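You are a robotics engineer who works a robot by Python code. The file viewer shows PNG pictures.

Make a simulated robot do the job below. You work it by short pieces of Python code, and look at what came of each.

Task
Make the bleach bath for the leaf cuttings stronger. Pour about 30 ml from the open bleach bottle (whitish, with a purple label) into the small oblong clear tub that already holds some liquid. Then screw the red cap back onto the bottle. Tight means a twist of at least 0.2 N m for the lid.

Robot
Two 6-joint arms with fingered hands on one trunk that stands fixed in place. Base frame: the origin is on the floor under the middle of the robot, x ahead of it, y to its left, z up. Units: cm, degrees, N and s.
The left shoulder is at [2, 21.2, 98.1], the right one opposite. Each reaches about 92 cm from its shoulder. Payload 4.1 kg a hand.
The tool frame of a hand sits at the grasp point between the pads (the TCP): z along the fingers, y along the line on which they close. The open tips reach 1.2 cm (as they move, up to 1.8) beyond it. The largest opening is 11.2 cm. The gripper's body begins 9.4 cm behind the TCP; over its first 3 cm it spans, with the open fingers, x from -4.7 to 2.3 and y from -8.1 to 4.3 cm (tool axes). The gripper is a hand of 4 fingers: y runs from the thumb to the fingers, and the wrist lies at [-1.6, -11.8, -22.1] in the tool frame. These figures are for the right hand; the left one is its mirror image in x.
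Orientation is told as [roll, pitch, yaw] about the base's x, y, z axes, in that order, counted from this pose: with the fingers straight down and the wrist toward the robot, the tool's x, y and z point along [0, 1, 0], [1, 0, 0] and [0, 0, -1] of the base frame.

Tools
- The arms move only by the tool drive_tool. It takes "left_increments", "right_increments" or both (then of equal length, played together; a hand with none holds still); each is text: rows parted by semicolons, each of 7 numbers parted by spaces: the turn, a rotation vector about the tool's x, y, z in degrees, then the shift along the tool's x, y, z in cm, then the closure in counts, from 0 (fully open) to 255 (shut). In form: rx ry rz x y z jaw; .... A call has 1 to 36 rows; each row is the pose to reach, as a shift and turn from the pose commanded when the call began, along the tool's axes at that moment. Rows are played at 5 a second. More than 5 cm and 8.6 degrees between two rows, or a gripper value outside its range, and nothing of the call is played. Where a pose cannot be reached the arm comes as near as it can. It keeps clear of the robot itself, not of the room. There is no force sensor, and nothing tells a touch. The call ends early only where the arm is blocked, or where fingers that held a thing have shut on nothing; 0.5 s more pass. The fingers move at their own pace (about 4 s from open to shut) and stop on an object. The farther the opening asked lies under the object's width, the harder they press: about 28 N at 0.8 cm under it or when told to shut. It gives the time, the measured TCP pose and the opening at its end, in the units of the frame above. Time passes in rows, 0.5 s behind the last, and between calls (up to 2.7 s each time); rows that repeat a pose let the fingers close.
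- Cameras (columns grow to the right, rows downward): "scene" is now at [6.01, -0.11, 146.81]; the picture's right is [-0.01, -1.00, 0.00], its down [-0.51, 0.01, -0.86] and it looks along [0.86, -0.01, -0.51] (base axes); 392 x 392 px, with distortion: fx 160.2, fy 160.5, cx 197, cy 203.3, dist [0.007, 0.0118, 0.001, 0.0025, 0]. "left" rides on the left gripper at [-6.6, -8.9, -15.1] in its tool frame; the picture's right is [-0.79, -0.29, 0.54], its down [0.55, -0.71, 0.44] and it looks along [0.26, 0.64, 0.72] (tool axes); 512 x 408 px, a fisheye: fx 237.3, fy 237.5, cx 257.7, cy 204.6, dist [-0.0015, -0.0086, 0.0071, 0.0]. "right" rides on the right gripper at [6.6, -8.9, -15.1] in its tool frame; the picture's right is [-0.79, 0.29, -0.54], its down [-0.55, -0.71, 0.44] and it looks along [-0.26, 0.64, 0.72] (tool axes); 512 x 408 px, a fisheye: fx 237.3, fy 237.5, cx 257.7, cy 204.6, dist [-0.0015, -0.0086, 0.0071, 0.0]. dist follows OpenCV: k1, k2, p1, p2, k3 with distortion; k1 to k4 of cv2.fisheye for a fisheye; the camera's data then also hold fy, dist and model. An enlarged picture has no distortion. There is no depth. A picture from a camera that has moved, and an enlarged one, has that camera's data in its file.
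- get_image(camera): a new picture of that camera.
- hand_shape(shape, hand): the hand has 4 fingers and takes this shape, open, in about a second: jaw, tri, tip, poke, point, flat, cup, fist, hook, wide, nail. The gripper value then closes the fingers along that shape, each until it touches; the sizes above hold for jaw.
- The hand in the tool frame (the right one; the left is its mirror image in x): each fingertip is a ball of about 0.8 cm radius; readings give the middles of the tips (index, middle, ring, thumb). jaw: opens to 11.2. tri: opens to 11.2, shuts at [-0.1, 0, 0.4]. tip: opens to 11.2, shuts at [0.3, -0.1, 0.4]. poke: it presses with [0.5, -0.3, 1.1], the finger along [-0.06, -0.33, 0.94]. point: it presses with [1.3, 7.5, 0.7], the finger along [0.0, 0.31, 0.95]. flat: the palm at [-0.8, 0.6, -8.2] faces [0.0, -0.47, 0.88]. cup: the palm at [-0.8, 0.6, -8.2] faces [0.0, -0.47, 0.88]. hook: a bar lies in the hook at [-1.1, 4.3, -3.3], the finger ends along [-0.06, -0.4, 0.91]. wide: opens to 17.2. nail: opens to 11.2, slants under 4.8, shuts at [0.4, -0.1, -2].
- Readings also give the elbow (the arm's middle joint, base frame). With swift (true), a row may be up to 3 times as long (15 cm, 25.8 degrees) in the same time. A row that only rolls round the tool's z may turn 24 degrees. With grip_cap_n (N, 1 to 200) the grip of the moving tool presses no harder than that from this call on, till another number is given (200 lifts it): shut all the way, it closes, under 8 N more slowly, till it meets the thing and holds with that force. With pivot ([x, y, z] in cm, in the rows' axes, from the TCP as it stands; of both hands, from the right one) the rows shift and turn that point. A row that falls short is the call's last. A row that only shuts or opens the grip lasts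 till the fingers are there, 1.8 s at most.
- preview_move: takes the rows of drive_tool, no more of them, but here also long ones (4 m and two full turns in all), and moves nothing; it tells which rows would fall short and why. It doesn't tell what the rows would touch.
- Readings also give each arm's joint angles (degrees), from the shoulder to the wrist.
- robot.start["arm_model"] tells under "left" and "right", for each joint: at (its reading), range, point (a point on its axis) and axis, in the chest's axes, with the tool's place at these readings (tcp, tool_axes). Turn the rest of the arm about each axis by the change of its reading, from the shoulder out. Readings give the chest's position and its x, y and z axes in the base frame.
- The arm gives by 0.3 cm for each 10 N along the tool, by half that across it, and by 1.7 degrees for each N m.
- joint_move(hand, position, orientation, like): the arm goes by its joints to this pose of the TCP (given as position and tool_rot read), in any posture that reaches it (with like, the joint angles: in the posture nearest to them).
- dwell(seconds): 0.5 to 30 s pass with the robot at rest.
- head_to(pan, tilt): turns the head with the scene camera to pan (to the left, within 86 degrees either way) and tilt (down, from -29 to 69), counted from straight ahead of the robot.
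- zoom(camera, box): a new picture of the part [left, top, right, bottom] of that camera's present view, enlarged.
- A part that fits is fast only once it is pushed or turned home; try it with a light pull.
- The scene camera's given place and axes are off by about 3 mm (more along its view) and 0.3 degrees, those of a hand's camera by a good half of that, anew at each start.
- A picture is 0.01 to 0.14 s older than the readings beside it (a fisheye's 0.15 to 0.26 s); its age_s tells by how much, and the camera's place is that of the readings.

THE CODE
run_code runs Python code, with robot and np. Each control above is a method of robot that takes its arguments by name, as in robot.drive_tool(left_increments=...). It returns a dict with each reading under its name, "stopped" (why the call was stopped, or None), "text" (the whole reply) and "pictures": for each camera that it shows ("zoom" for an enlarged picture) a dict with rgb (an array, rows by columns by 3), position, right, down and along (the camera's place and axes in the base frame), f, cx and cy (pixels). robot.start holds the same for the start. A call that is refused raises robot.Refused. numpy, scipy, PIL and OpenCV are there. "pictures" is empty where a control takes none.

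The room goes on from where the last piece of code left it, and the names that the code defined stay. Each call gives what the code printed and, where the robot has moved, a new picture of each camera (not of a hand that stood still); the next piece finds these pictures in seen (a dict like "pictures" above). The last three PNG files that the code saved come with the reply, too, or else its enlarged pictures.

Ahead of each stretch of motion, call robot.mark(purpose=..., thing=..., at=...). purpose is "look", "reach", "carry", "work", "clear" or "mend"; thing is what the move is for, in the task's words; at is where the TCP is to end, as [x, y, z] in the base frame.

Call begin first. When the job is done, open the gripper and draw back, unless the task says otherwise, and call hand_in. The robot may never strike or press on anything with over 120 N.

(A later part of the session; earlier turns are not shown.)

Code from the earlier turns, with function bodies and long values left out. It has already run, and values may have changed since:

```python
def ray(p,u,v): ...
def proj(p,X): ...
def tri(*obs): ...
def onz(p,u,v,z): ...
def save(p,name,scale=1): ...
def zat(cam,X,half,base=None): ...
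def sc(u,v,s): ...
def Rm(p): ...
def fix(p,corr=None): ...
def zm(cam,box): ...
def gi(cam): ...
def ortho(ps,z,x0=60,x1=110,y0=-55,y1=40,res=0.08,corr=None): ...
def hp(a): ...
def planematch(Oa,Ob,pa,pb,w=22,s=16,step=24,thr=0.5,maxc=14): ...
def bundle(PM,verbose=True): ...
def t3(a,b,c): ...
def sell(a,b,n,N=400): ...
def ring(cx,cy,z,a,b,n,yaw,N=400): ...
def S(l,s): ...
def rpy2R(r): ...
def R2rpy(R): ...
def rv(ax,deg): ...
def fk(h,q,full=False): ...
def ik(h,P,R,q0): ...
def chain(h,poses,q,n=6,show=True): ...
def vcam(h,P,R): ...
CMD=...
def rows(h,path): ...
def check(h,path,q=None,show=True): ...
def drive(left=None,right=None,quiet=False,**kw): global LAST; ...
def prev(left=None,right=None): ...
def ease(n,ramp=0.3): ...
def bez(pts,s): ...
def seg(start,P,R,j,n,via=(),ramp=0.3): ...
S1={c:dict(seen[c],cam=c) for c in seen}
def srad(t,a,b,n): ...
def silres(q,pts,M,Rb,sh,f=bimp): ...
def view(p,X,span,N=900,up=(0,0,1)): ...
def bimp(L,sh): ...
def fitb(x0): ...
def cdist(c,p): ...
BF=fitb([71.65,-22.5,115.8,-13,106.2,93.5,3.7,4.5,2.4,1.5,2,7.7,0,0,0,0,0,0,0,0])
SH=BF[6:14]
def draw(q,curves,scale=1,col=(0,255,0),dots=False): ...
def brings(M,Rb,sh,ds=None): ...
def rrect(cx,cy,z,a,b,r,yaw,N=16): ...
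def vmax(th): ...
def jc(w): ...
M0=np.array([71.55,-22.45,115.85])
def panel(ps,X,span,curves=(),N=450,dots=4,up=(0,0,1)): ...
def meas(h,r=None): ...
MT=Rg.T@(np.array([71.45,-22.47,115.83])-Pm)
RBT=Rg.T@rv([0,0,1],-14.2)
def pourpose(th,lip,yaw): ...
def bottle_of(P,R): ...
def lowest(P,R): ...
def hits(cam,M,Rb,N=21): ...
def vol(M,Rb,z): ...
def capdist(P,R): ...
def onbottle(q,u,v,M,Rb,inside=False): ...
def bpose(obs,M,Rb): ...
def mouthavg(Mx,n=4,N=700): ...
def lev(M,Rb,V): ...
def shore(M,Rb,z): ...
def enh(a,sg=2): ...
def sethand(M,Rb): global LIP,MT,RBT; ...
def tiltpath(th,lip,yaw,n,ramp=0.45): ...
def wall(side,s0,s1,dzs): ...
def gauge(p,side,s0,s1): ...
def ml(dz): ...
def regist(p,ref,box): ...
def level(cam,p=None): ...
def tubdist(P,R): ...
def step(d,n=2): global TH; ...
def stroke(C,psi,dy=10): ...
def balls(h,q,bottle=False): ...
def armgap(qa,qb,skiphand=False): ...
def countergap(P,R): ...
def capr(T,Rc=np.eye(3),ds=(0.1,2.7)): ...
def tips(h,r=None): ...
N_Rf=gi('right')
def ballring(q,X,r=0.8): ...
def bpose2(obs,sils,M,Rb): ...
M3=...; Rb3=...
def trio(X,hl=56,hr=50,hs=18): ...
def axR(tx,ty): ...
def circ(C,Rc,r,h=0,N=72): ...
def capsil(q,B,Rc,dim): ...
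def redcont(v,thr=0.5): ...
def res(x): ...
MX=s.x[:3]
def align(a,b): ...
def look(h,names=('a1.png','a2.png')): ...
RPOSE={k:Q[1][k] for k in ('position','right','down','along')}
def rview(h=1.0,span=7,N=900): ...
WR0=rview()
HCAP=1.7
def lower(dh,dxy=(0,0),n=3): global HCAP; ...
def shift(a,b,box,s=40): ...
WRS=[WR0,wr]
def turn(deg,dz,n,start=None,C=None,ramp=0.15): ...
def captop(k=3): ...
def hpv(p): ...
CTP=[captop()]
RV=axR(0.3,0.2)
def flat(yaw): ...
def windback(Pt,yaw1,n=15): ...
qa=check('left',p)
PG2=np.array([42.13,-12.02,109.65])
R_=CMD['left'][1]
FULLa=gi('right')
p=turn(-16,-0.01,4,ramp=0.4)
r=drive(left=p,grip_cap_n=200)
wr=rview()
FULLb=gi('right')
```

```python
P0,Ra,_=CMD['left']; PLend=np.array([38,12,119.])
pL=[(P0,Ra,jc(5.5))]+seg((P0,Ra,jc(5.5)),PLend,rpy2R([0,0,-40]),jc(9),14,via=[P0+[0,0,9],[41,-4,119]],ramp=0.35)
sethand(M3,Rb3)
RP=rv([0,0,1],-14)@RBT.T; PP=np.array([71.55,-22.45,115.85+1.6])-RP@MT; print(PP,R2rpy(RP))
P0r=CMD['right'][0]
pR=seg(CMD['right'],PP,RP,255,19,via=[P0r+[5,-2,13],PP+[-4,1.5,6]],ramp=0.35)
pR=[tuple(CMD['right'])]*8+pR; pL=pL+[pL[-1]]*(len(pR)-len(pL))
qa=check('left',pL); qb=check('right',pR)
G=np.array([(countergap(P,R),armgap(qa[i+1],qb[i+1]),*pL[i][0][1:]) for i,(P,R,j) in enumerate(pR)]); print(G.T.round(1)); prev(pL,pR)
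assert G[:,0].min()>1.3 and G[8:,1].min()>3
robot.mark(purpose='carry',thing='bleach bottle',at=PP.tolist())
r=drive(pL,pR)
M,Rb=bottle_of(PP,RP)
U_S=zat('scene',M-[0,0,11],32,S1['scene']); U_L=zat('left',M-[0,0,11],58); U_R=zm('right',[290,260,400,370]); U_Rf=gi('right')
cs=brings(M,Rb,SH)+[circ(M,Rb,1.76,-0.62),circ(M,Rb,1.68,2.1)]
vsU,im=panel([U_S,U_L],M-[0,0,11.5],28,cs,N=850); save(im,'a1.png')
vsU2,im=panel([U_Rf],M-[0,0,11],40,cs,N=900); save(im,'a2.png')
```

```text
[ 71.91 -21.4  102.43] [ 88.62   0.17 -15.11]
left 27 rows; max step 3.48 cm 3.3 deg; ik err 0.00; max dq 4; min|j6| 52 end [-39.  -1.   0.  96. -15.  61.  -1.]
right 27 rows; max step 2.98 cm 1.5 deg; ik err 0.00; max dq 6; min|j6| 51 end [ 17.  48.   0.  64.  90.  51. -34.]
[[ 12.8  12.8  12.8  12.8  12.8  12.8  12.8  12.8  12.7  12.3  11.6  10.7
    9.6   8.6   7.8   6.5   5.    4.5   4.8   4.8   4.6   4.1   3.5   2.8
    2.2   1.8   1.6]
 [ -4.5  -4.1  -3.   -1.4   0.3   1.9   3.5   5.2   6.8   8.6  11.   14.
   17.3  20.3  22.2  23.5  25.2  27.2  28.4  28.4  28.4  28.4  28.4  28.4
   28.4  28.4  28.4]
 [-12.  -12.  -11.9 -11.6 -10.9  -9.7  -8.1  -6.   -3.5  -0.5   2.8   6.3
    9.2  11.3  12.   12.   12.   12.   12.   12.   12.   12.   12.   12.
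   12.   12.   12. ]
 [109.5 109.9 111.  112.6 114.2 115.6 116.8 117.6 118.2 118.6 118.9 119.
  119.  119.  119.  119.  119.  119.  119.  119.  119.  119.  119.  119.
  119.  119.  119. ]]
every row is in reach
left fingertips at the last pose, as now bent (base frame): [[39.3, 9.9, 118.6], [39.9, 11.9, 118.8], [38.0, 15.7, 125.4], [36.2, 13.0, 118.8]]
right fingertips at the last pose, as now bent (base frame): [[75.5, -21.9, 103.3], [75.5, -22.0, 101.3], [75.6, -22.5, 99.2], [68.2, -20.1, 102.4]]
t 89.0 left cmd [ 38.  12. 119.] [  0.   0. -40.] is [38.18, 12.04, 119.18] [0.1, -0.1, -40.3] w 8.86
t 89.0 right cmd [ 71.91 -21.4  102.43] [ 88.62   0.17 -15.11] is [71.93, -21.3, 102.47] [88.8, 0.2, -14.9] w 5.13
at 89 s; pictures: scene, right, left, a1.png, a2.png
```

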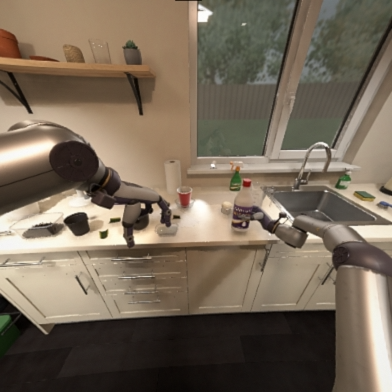

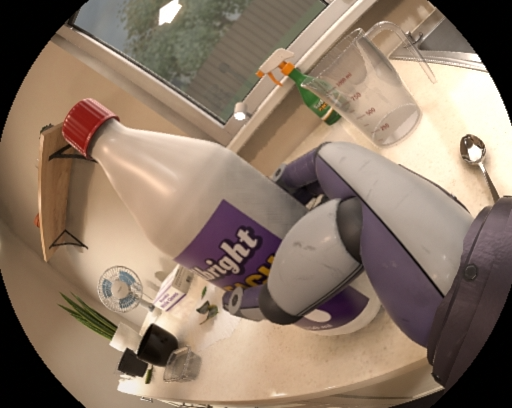

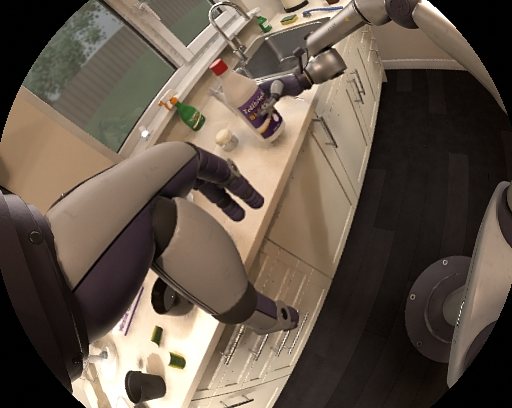

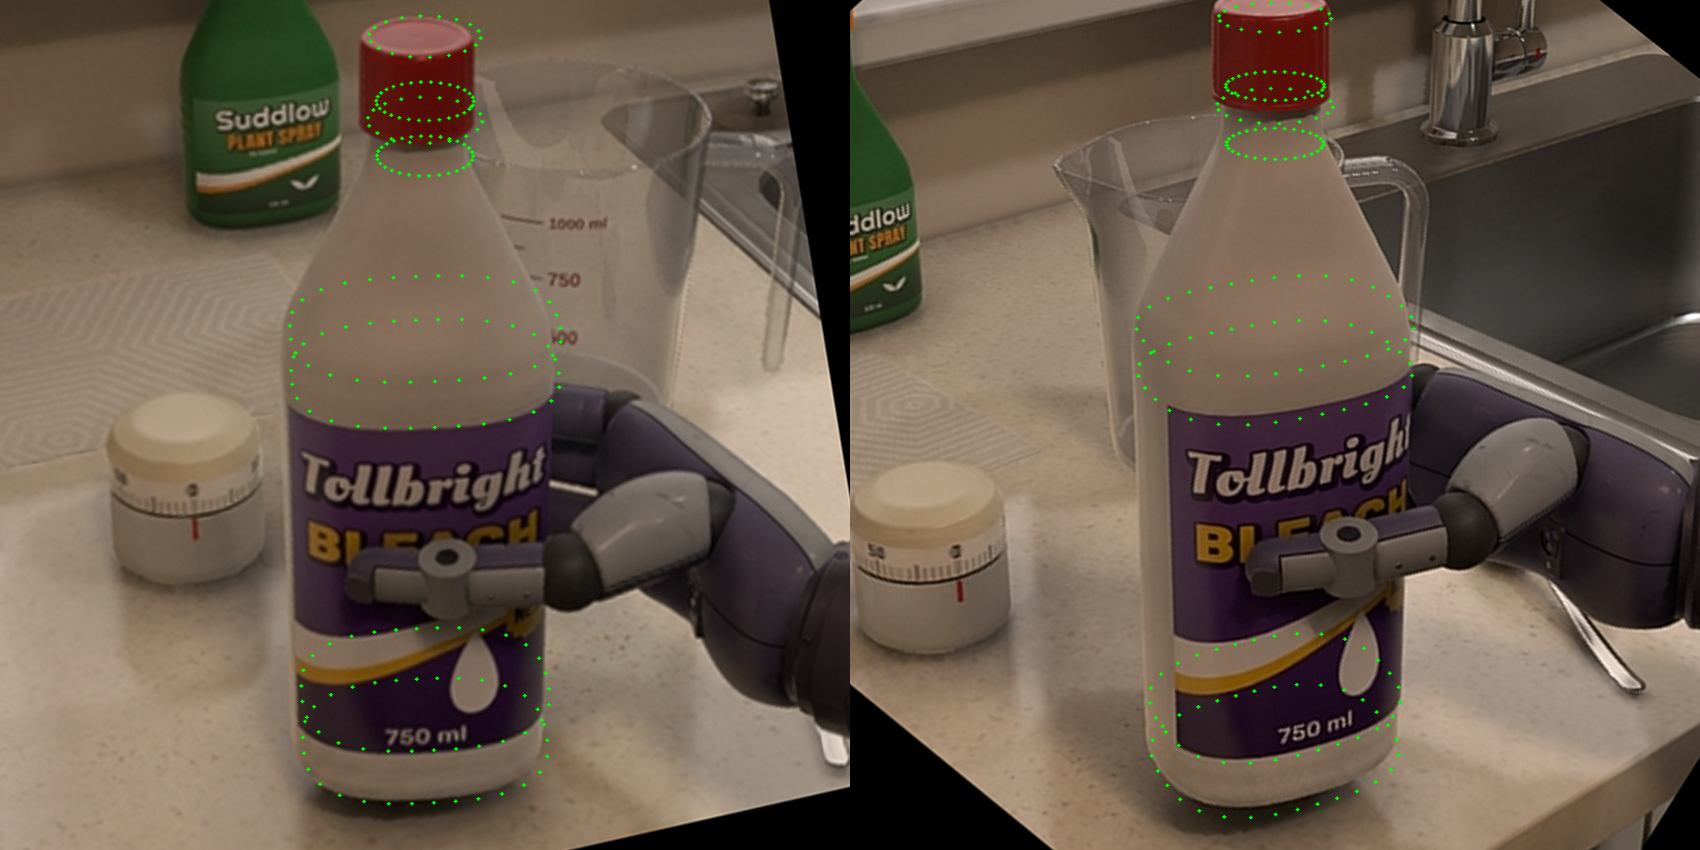

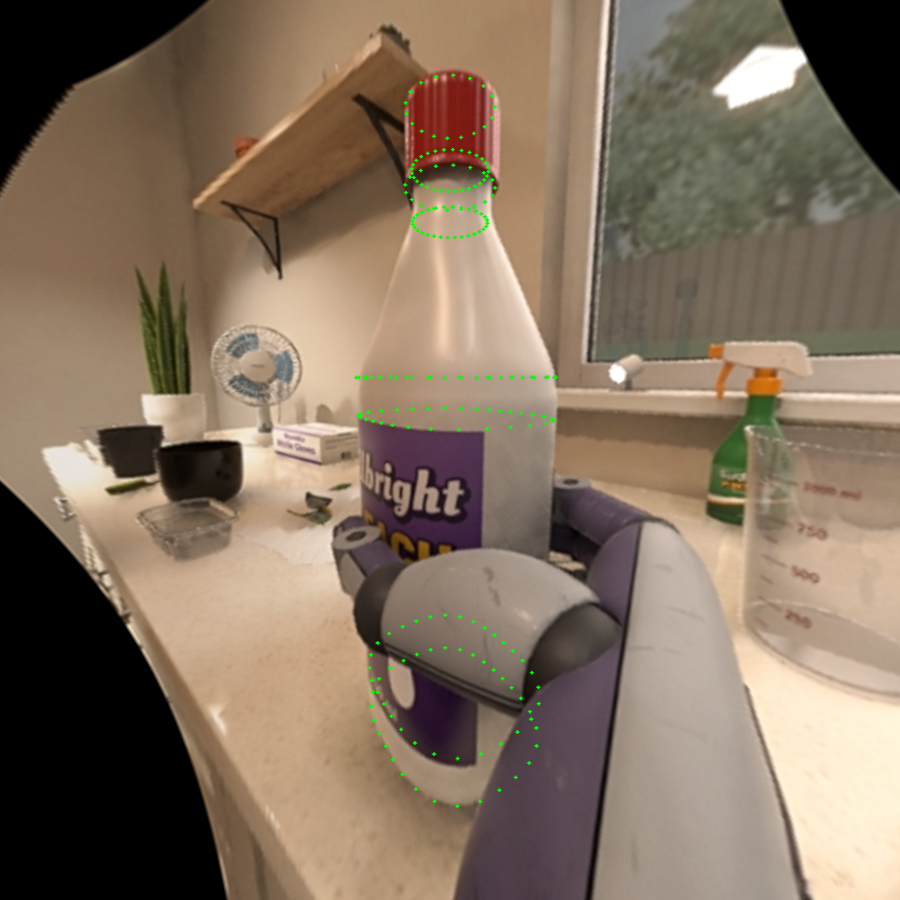

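```python
PD=PP+[0,-0.1,-1.7]
robot.mark(purpose='carry',thing='bleach bottle',at=PD.tolist())
r=drive(right=seg(CMD['right'],PD,RP,255,4,ramp=0.45))
PE=np.array([56,-39,109.])
p=[(PD,RP,jc(10))]+[(P,R,0) for P,R,j in seg((PD,RP,0),PE,rpy2R([85,0,-15]),0,13,via=[PD-9*RP[:,2]+[0,0,0.3],PD-15*RP[:,2]+[0,0,2]],ramp=0.35)]
check('right',p); print(np.array([RP.T@(P-PD) for P,R,j in p]).T); prev(right=p)
robot.mark(purpose='clear',thing='bleach bottle',at=PE.tolist())
r=drive(right=p)
F1=zat('scene',[71.5,-22.4,105],32,S1['scene']); F2=zat('right',[71.5,-22.4,116],24)
vsF,im=panel([F1],[71.5,-22.4,105],30,brings(M0,rv([0,0,1],BF[3]),SH),N=800); save(np.hstack([im,view(F2,[71.5,-22.4,116],7,800)['rgb']]),'a1.png')
F3=zat('right',[68.9,15,93],24); F4=zat('right',[69,0,91.4],60)
v=view(F3,[68.9,15.1,93.5],13,800); save(np.hstack([v['rgb'],view(F4,[69,0,91.4],30,800)['rgb']]),'a2.png')
F5=zat('scene',[72,2,92],36,S1['scene']); save(F5,'a3.png',2.5)
```

```text
t 90.2 right cmd [ 71.91 -21.5  100.73] [ 88.62   0.17 -15.11] is [71.95, -21.46, 100.93] [88.8, -0.1, -15.0] w 5.13
right 14 rows; max step 2.97 cm 0.4 deg; ik err 0.00; max dq 3; min|j6| 52 end [ 38.  28.   0.  74.  77.  70. -27.]
[[  0.     0.02   0.08   0.23   0.5    0.92   1.48   2.21   3.13   4.23
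    5.46   6.61   7.43   7.73]
 [  0.    -0.    -0.    -0.03  -0.16  -0.45  -0.98  -1.82  -3.04  -4.71
   -6.73  -8.75 -10.26 -10.82]
 [  0.    -0.47  -1.81  -3.78  -6.07  -8.4  -10.61 -12.72 -14.75 -16.72
  -18.52 -19.96 -20.91 -21.23]]
every row is in reach
right fingertips at the last pose, as now bent (base frame): [[59.6, -39.4, 109.8], [59.6, -39.5, 107.8], [59.5, -40.2, 105.8], [52.3, -37.7, 109.1]]
t 94.4 right cmd [ 56. -39. 109.] [ 85.   0. -15.] is [55.97, -39.07, 108.96] [85.0, 0.3, -15.3] w 10.62
at 94 s; pictures: scene, right, a1.png, a2.png, a3.png
```

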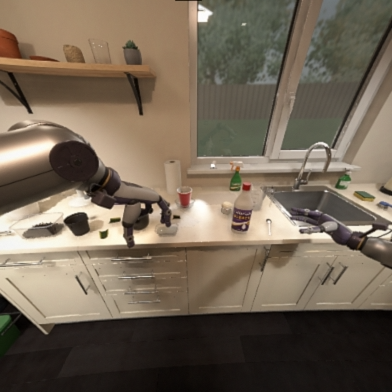

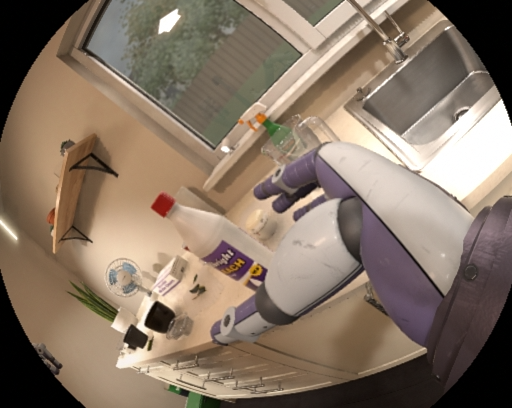

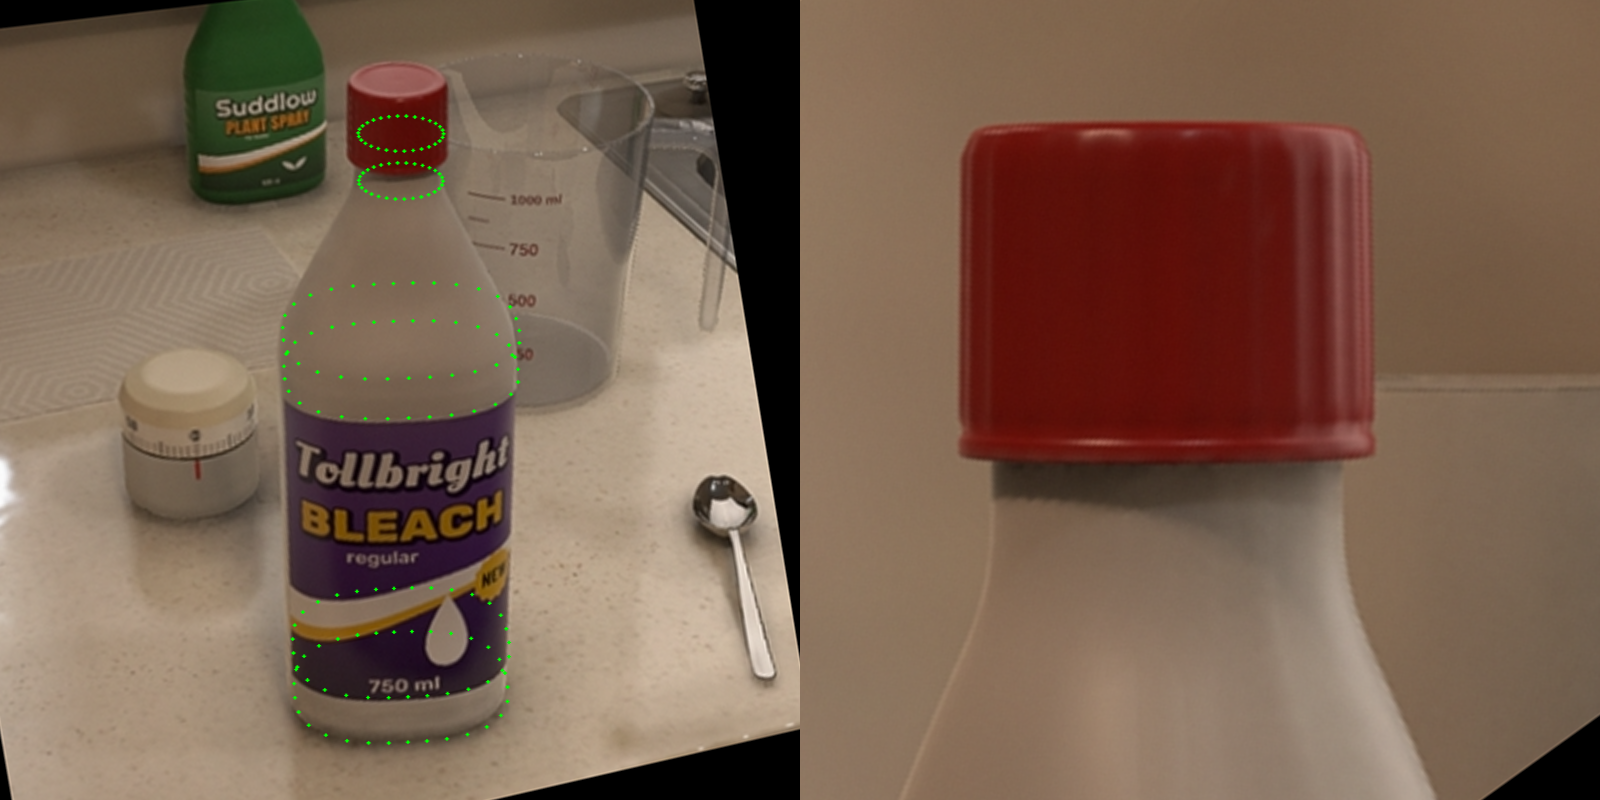

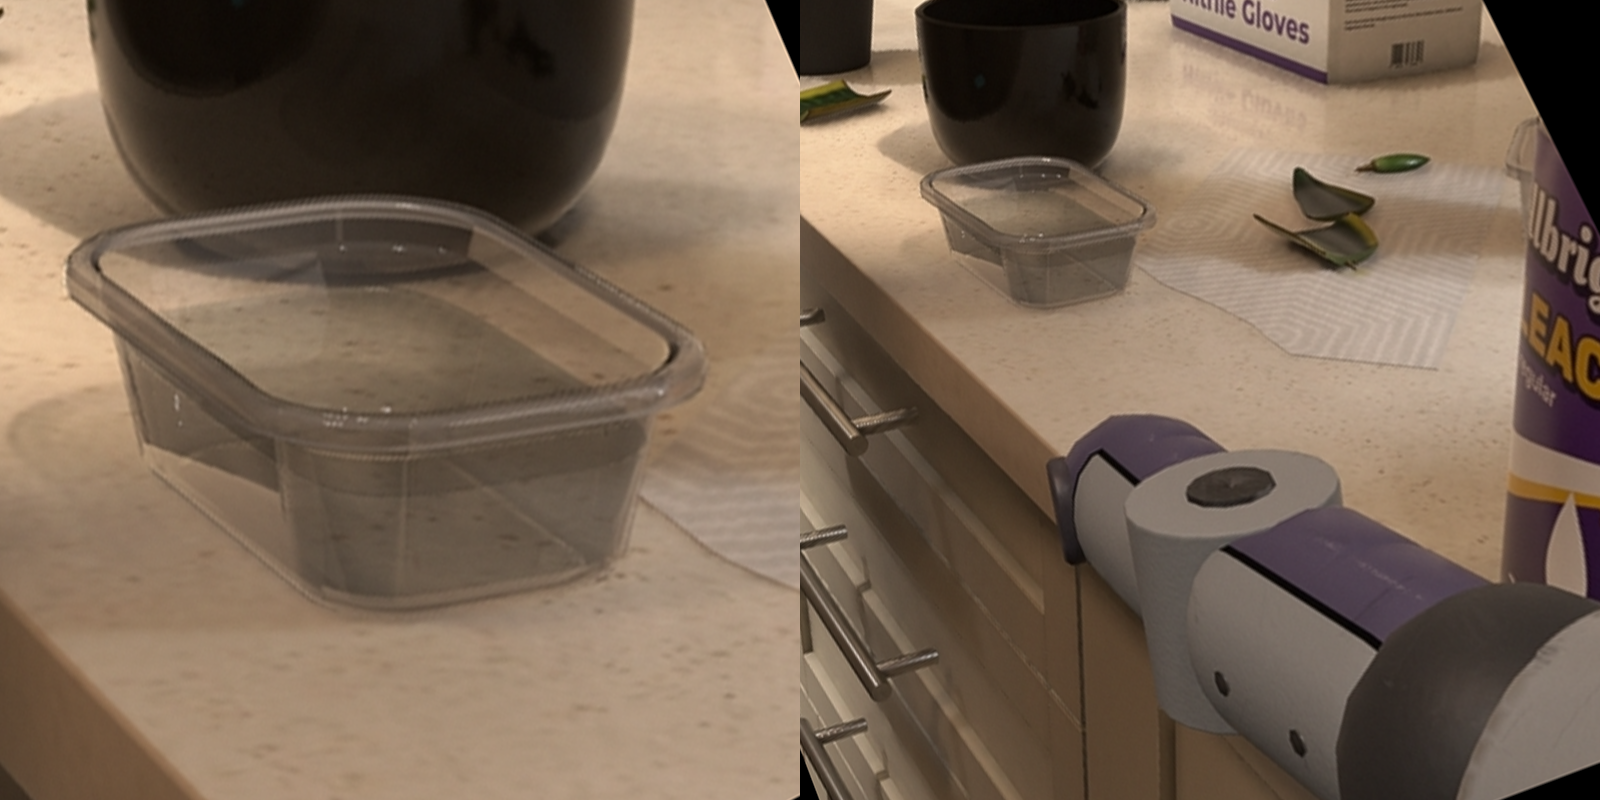

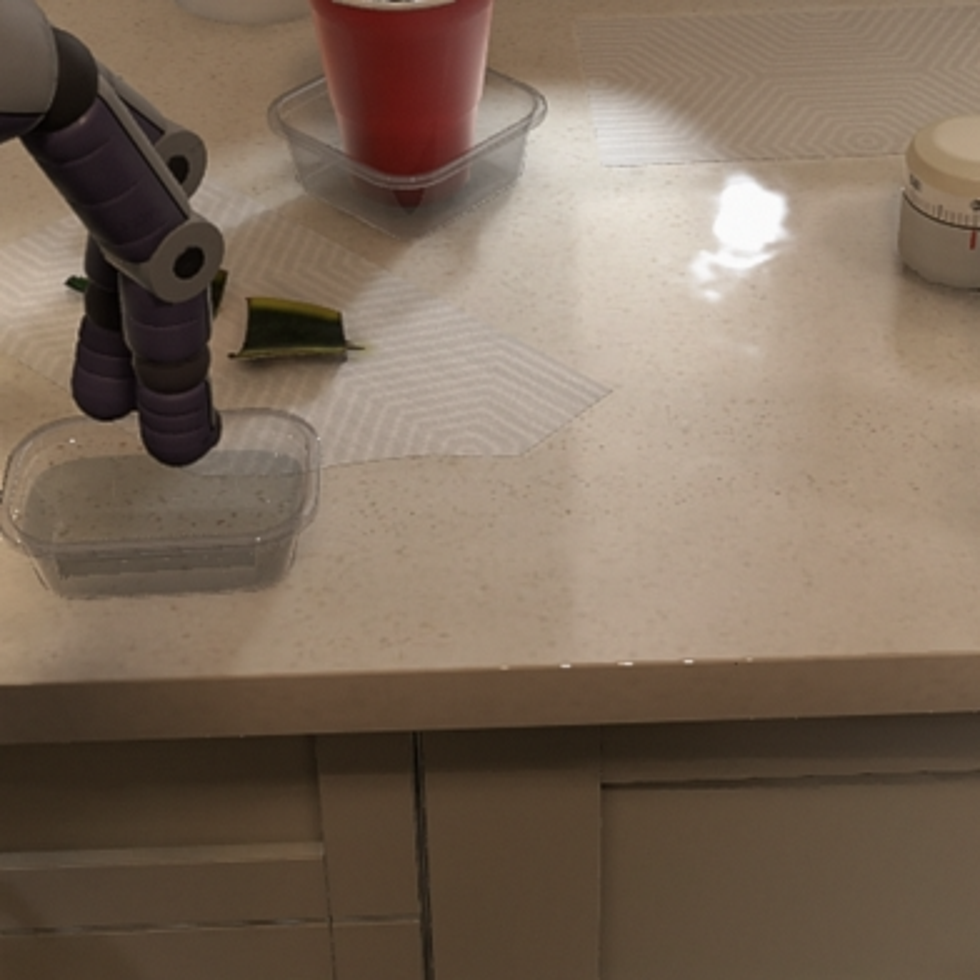

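Request:
hand_in()

```text
Handed in.
```

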